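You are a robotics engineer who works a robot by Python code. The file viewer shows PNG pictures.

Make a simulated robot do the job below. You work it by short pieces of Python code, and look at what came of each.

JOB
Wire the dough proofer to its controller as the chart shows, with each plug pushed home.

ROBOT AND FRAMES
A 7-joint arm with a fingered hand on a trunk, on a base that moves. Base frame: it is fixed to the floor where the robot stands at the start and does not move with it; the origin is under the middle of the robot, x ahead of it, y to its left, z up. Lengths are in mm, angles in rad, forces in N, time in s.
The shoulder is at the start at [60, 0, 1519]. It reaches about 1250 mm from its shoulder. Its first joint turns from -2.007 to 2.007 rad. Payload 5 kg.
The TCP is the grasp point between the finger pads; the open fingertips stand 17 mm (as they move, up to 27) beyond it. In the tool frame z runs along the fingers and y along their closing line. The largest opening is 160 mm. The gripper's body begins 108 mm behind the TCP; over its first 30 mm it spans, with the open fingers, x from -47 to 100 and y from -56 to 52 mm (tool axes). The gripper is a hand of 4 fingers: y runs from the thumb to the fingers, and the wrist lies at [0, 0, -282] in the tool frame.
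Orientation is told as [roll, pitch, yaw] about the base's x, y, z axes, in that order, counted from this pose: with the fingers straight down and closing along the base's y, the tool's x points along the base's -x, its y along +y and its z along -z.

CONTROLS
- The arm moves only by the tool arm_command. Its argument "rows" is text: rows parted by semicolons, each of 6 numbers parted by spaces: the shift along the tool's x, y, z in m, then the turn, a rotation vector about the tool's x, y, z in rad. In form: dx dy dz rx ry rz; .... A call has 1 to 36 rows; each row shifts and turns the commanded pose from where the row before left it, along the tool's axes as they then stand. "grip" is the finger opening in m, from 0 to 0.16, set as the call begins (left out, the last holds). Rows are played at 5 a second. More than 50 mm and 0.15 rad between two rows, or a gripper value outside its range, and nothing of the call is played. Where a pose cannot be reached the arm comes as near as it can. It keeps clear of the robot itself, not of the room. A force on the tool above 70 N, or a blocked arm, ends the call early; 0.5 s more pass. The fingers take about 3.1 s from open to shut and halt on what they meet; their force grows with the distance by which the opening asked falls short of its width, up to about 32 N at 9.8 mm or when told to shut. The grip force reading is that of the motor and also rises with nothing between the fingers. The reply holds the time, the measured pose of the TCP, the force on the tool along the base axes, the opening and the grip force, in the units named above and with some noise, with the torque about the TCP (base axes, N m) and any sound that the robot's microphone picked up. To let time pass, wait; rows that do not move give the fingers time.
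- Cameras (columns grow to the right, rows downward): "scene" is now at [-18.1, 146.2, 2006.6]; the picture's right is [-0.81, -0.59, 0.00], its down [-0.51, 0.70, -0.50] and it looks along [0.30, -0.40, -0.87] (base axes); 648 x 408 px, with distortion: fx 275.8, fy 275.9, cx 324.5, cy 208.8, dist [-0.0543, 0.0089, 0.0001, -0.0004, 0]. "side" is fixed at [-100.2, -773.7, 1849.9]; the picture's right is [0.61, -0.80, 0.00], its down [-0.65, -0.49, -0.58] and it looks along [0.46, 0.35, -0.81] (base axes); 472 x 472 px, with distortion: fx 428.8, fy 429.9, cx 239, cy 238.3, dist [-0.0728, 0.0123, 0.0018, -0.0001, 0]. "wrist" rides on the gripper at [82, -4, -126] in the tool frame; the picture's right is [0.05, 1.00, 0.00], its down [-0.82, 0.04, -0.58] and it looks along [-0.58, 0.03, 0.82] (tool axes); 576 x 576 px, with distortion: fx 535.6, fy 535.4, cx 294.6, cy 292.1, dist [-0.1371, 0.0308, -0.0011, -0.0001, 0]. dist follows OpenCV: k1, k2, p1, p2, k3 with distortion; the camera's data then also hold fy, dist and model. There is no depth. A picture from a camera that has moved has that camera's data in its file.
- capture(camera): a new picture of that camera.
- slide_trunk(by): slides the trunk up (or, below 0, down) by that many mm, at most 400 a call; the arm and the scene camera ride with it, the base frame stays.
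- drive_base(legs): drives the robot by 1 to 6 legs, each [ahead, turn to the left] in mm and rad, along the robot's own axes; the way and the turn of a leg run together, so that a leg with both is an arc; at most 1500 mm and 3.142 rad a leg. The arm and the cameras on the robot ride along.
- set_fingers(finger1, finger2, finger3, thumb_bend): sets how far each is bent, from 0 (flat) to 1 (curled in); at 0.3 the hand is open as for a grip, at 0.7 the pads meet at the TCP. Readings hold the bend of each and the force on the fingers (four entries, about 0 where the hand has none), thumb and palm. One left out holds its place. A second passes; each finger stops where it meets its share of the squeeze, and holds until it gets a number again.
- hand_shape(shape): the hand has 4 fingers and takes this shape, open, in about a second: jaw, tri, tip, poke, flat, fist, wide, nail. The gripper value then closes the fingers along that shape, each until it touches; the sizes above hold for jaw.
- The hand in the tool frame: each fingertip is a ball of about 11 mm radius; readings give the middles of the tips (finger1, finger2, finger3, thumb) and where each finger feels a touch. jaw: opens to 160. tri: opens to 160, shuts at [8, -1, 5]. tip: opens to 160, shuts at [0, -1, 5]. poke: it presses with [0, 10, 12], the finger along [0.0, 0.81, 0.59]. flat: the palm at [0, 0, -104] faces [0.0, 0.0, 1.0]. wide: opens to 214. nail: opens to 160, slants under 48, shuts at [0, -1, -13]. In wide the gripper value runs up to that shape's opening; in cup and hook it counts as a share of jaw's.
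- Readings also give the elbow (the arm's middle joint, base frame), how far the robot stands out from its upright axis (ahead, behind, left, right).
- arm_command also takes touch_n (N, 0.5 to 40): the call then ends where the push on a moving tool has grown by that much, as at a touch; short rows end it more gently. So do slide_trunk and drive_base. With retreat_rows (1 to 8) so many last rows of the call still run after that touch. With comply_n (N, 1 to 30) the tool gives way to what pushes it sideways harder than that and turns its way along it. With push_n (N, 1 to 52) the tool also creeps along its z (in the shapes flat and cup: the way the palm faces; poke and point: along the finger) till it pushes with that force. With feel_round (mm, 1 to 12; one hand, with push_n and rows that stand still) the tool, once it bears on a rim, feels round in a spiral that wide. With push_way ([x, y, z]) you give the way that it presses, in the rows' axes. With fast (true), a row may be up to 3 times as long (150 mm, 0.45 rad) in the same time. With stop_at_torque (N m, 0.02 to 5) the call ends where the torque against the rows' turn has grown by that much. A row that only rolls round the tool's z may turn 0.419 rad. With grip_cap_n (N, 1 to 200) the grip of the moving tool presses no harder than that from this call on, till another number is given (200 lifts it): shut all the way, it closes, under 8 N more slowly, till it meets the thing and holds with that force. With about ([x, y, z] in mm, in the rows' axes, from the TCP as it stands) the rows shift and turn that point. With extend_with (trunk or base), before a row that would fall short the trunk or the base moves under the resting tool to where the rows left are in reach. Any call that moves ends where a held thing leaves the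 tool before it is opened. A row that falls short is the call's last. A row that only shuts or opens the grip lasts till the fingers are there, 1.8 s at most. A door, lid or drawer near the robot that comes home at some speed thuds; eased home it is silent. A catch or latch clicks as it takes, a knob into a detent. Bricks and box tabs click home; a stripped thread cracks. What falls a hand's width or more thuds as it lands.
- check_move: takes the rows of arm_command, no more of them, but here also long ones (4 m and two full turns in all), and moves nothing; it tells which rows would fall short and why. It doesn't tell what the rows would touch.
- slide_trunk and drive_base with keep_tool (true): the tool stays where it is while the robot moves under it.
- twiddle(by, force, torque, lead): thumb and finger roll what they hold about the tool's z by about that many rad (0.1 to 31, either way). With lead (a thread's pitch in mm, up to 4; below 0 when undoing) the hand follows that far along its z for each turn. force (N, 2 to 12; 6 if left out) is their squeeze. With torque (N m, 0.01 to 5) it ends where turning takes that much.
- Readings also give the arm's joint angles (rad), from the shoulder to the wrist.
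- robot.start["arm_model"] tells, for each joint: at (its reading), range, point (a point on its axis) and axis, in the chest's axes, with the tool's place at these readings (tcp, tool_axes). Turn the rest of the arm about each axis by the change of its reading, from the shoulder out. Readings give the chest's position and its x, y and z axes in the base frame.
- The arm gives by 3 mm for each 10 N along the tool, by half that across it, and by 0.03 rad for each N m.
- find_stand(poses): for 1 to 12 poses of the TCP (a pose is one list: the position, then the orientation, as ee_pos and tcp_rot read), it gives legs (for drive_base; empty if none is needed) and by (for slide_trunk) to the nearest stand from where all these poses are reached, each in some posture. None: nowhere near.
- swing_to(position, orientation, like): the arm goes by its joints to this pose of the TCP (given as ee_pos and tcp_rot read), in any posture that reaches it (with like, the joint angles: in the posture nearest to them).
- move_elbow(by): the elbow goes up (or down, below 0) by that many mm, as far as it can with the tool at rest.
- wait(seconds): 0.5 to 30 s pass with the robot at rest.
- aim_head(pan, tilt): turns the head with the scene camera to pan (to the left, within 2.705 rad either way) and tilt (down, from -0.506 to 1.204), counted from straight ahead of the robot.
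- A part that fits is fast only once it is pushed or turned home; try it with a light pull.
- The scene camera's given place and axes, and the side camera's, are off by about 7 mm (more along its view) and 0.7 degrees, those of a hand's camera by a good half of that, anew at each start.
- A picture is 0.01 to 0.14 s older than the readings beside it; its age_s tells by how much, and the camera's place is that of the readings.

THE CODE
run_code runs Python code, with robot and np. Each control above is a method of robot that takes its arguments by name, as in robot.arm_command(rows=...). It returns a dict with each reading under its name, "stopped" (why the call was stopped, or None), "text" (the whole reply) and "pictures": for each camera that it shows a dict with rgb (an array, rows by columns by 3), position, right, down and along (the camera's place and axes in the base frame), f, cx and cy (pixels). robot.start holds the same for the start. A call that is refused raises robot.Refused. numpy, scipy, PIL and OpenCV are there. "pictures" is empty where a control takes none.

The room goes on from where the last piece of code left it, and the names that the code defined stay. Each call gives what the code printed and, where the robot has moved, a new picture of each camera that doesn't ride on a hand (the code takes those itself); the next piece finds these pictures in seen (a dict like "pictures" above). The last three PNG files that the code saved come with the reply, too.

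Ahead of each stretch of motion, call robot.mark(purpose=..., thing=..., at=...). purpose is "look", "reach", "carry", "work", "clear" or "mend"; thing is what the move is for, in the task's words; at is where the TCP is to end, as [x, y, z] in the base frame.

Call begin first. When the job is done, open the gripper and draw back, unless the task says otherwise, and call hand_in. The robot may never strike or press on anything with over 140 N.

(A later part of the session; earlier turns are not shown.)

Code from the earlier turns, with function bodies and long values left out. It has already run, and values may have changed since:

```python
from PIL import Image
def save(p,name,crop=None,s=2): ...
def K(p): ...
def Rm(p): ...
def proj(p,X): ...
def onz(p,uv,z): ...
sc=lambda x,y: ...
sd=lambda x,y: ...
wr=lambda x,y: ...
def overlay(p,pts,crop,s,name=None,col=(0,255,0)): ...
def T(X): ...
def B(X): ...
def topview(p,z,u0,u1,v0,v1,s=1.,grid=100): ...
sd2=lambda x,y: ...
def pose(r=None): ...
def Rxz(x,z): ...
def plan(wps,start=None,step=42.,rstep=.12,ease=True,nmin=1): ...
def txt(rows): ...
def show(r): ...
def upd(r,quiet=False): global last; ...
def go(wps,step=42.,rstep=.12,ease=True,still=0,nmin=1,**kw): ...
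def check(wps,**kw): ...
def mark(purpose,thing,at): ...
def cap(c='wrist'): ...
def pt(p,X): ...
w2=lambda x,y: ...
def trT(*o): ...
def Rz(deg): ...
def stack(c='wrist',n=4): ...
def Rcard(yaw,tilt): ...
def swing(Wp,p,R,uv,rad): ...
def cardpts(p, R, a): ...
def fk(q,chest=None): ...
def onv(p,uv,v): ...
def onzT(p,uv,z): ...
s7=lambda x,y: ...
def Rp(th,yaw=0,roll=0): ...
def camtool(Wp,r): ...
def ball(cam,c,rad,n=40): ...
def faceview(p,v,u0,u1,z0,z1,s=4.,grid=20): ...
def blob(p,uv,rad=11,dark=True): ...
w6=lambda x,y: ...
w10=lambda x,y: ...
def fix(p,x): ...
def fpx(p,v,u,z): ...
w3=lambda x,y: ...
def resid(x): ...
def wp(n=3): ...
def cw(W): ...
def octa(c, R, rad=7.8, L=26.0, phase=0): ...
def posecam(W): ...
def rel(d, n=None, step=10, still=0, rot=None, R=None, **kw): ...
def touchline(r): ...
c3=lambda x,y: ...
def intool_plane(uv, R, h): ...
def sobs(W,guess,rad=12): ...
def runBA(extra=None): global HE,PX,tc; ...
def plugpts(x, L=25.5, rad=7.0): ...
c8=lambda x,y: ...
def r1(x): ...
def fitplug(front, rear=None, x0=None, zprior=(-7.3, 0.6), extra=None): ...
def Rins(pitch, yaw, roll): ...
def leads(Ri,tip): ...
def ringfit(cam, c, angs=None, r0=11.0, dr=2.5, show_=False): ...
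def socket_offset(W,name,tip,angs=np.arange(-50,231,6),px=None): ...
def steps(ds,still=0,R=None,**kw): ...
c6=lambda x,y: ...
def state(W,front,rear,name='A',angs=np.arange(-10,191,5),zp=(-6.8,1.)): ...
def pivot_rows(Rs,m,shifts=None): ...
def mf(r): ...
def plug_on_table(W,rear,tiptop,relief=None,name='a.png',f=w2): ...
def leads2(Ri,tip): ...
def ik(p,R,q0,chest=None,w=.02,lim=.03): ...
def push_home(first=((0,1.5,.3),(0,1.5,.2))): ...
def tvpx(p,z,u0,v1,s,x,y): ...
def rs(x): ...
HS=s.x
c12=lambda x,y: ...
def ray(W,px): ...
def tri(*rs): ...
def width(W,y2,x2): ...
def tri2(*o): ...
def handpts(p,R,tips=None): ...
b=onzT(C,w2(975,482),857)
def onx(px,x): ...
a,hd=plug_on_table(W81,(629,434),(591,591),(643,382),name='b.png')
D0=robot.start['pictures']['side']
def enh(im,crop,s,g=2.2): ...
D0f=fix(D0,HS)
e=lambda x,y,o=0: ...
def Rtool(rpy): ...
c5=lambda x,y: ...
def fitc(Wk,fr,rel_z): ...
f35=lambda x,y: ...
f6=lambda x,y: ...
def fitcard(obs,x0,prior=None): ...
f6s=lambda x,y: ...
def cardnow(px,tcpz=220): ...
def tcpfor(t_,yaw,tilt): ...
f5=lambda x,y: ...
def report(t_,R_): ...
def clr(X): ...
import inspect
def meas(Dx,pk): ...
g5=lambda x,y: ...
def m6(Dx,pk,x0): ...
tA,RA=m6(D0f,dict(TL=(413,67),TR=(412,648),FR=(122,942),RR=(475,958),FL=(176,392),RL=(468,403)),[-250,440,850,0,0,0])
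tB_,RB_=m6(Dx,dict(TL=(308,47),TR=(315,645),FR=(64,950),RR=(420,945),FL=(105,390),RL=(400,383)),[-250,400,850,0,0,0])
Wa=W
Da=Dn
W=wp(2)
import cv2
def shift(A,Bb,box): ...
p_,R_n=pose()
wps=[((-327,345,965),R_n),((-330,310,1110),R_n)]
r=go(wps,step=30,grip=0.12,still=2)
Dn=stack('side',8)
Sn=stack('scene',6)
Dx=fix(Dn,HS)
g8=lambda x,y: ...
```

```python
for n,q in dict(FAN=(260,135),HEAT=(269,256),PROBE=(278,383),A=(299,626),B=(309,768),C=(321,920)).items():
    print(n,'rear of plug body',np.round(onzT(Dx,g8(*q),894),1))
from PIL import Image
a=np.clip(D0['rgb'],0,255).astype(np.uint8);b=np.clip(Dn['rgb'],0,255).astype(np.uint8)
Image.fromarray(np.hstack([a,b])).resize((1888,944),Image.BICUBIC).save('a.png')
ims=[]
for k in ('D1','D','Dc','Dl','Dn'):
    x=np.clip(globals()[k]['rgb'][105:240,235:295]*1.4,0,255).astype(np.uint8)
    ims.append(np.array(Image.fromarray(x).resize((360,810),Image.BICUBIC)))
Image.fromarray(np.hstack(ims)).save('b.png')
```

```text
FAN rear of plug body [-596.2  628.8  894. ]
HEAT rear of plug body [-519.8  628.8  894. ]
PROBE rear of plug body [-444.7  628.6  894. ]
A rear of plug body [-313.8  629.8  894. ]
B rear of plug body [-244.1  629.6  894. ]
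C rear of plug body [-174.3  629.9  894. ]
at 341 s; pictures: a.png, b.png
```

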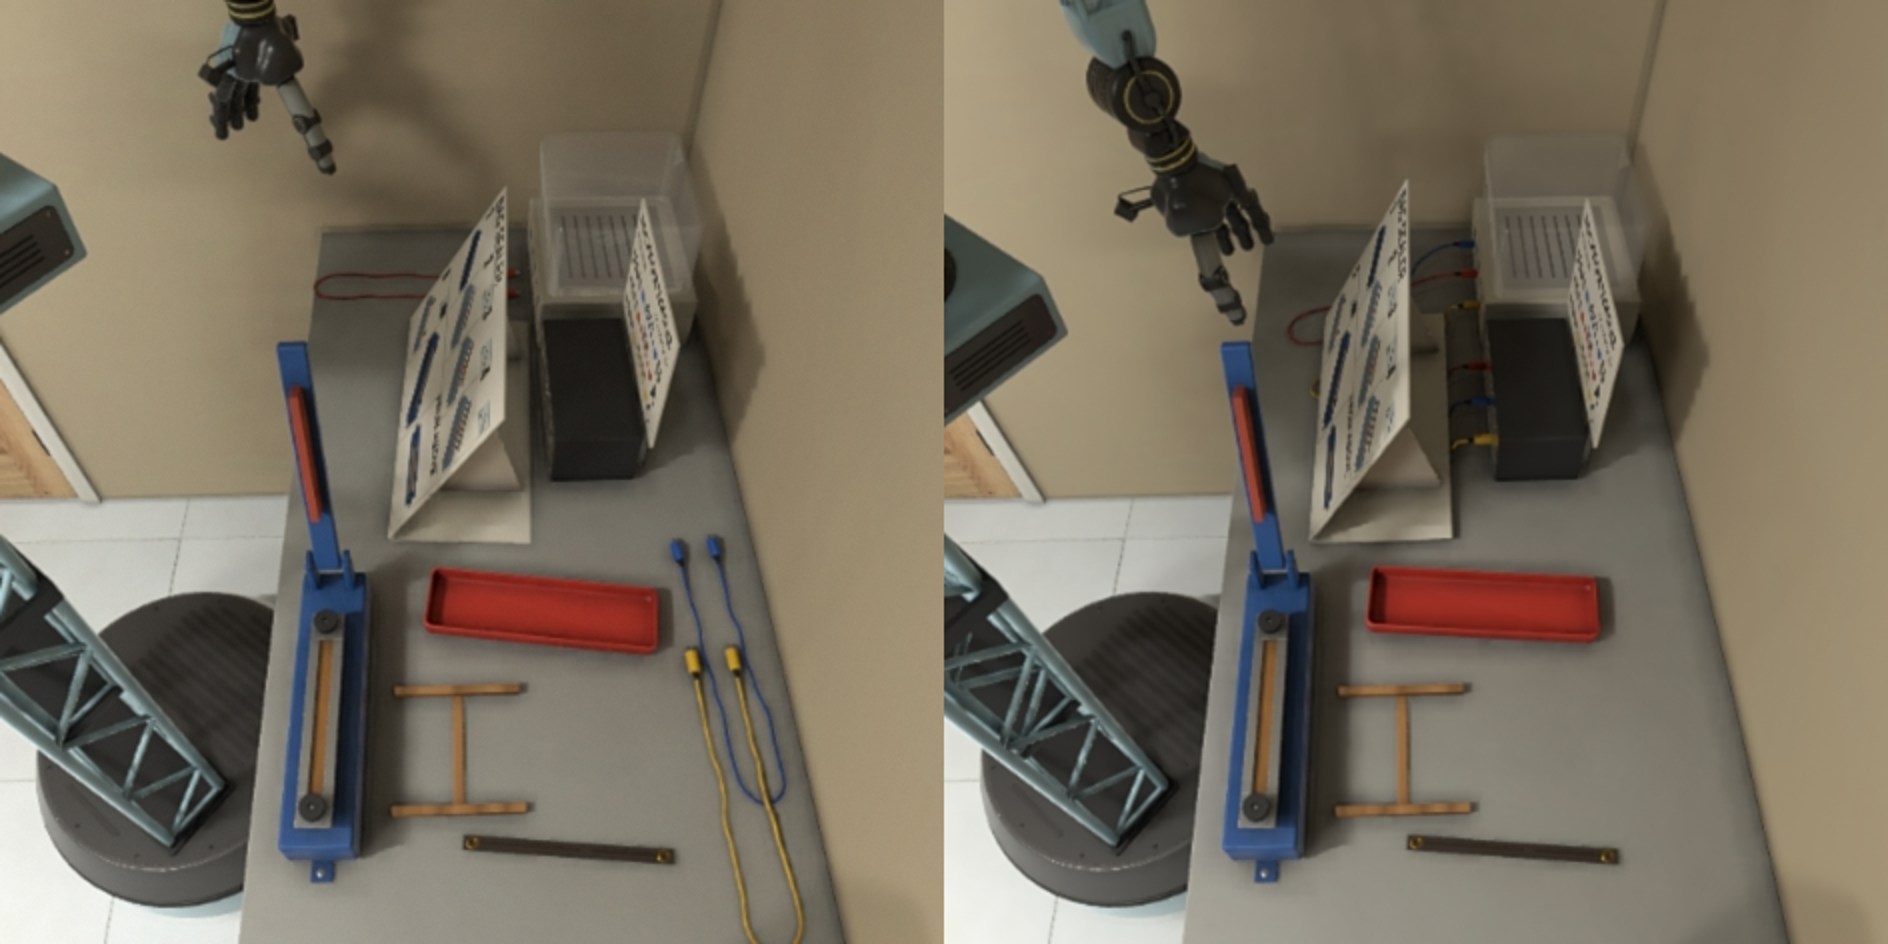

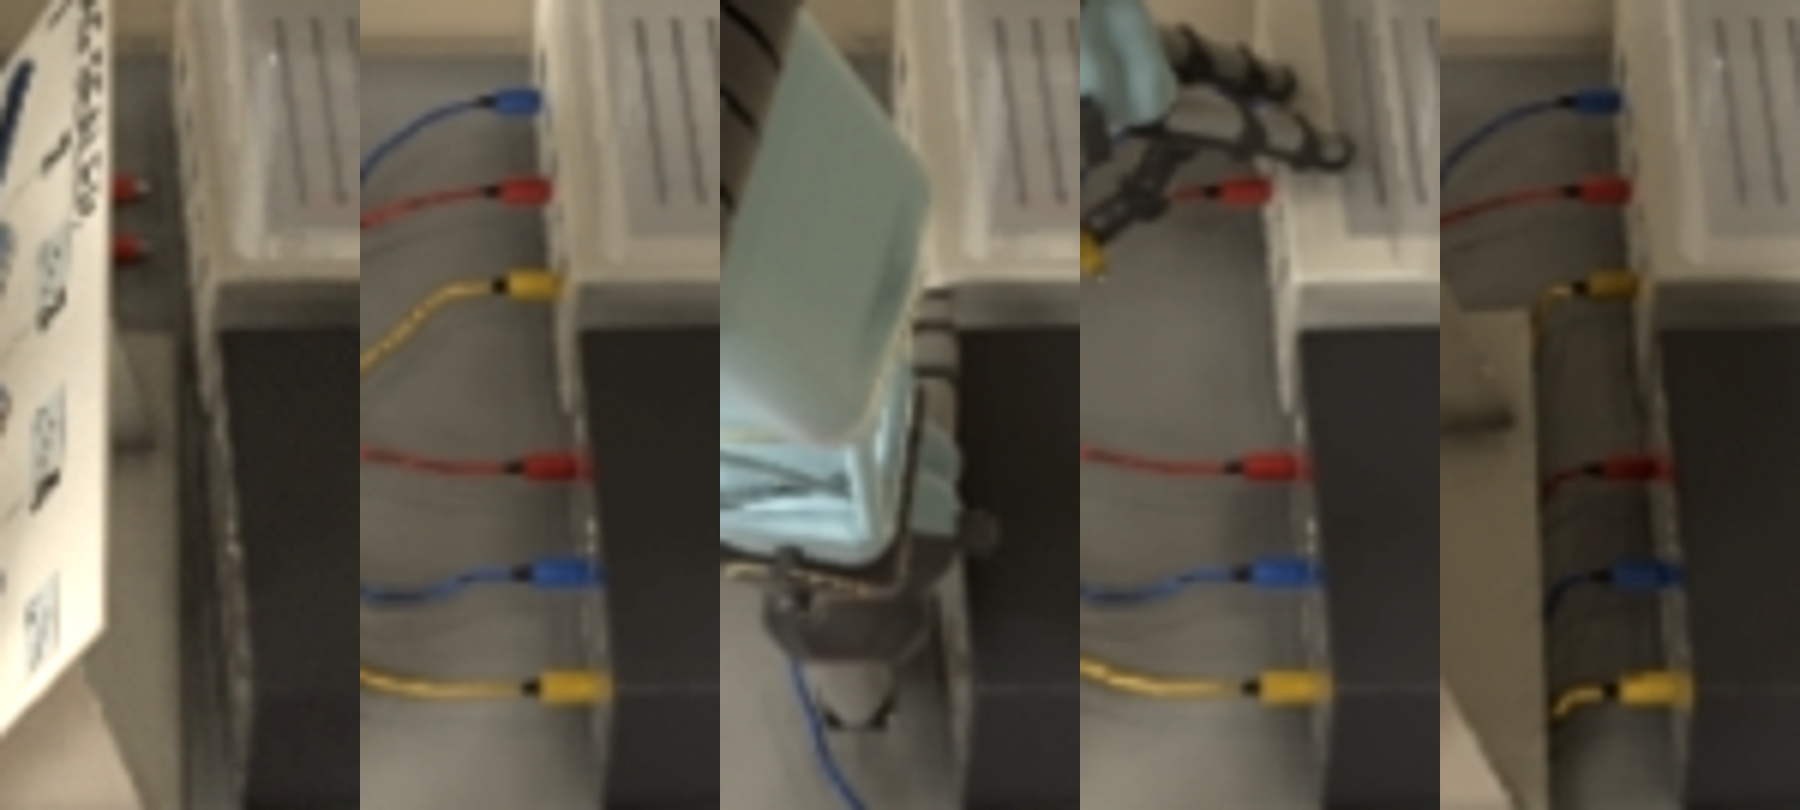

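```python
cs=dict(FAN=(260,122),HEAT=(262,137),PROBE=(263,153),A=(266,183),B=(267,201),C=(269,220))
rows_=[]
for n,(cx_,cy_) in cs.items():
    ii=[]
    for k in ('D','Dn'):
        x=np.float32(globals()[k]['rgb'][cy_-6:cy_+7,cx_-14:cx_+12]);x=np.clip(x/np.percentile(x,99)*235,0,255).astype(np.uint8)
        ii.append(np.array(Image.fromarray(x).resize((26*16,13*16),Image.BICUBIC)))
    rows_.append(np.hstack(ii))
Image.fromarray(np.vstack(rows_)).save('b.png')
# colour centroid of each plug body
for n,(cx_,cy_) in cs.items():
    out=[]
    for k in ('D','Dn'):
        x=np.float32(globals()[k]['rgb'][cy_-4:cy_+5,cx_-5:cx_+5]);s=(x.max(2)-x.min(2))/(x.max(2)+5);s=np.clip(s-.3,0,1)
        yy,xx=np.mgrid[cy_-4:cy_+5,cx_-5:cx_+5];out.append(((s*xx).sum()/s.sum(),(s*yy).sum()/s.sum()))
    print(n,np.round(out[0],2),np.round(np.subtract(out[1],out[0]),2))
```

```text
FAN [260.69 121.54] [-0.11 -0.03]
HEAT [261.89 136.36] [-0.13 -0.05]
PROBE [262.91 152.01] [0.05 0.27]
A [266.11 182.37] [-0.11  0.21]
B [267.83 200.02] [0.42 0.22]
C [269.04 218.99] [-0.19  0.2 ]
at 341 s; pictures: b.png
```

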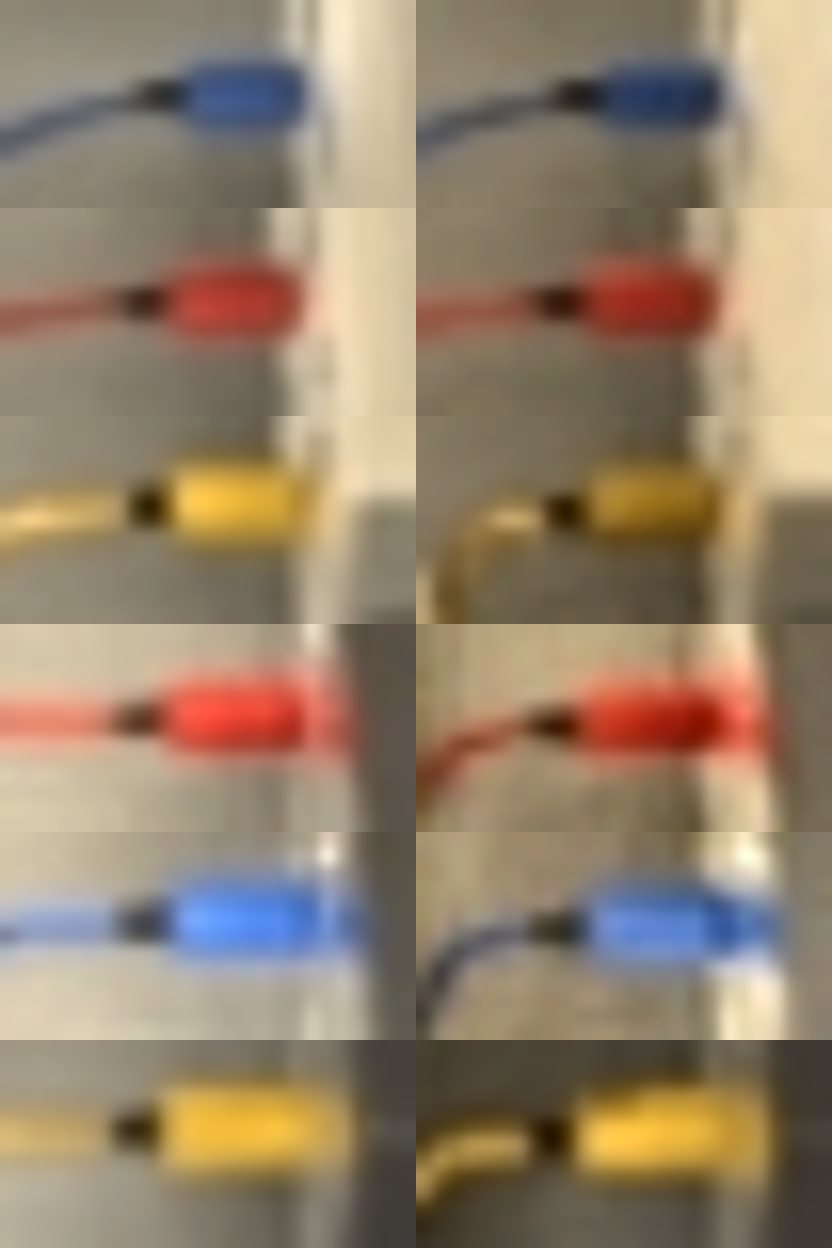

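Request:
hand_in()

```text
Handed in.
```

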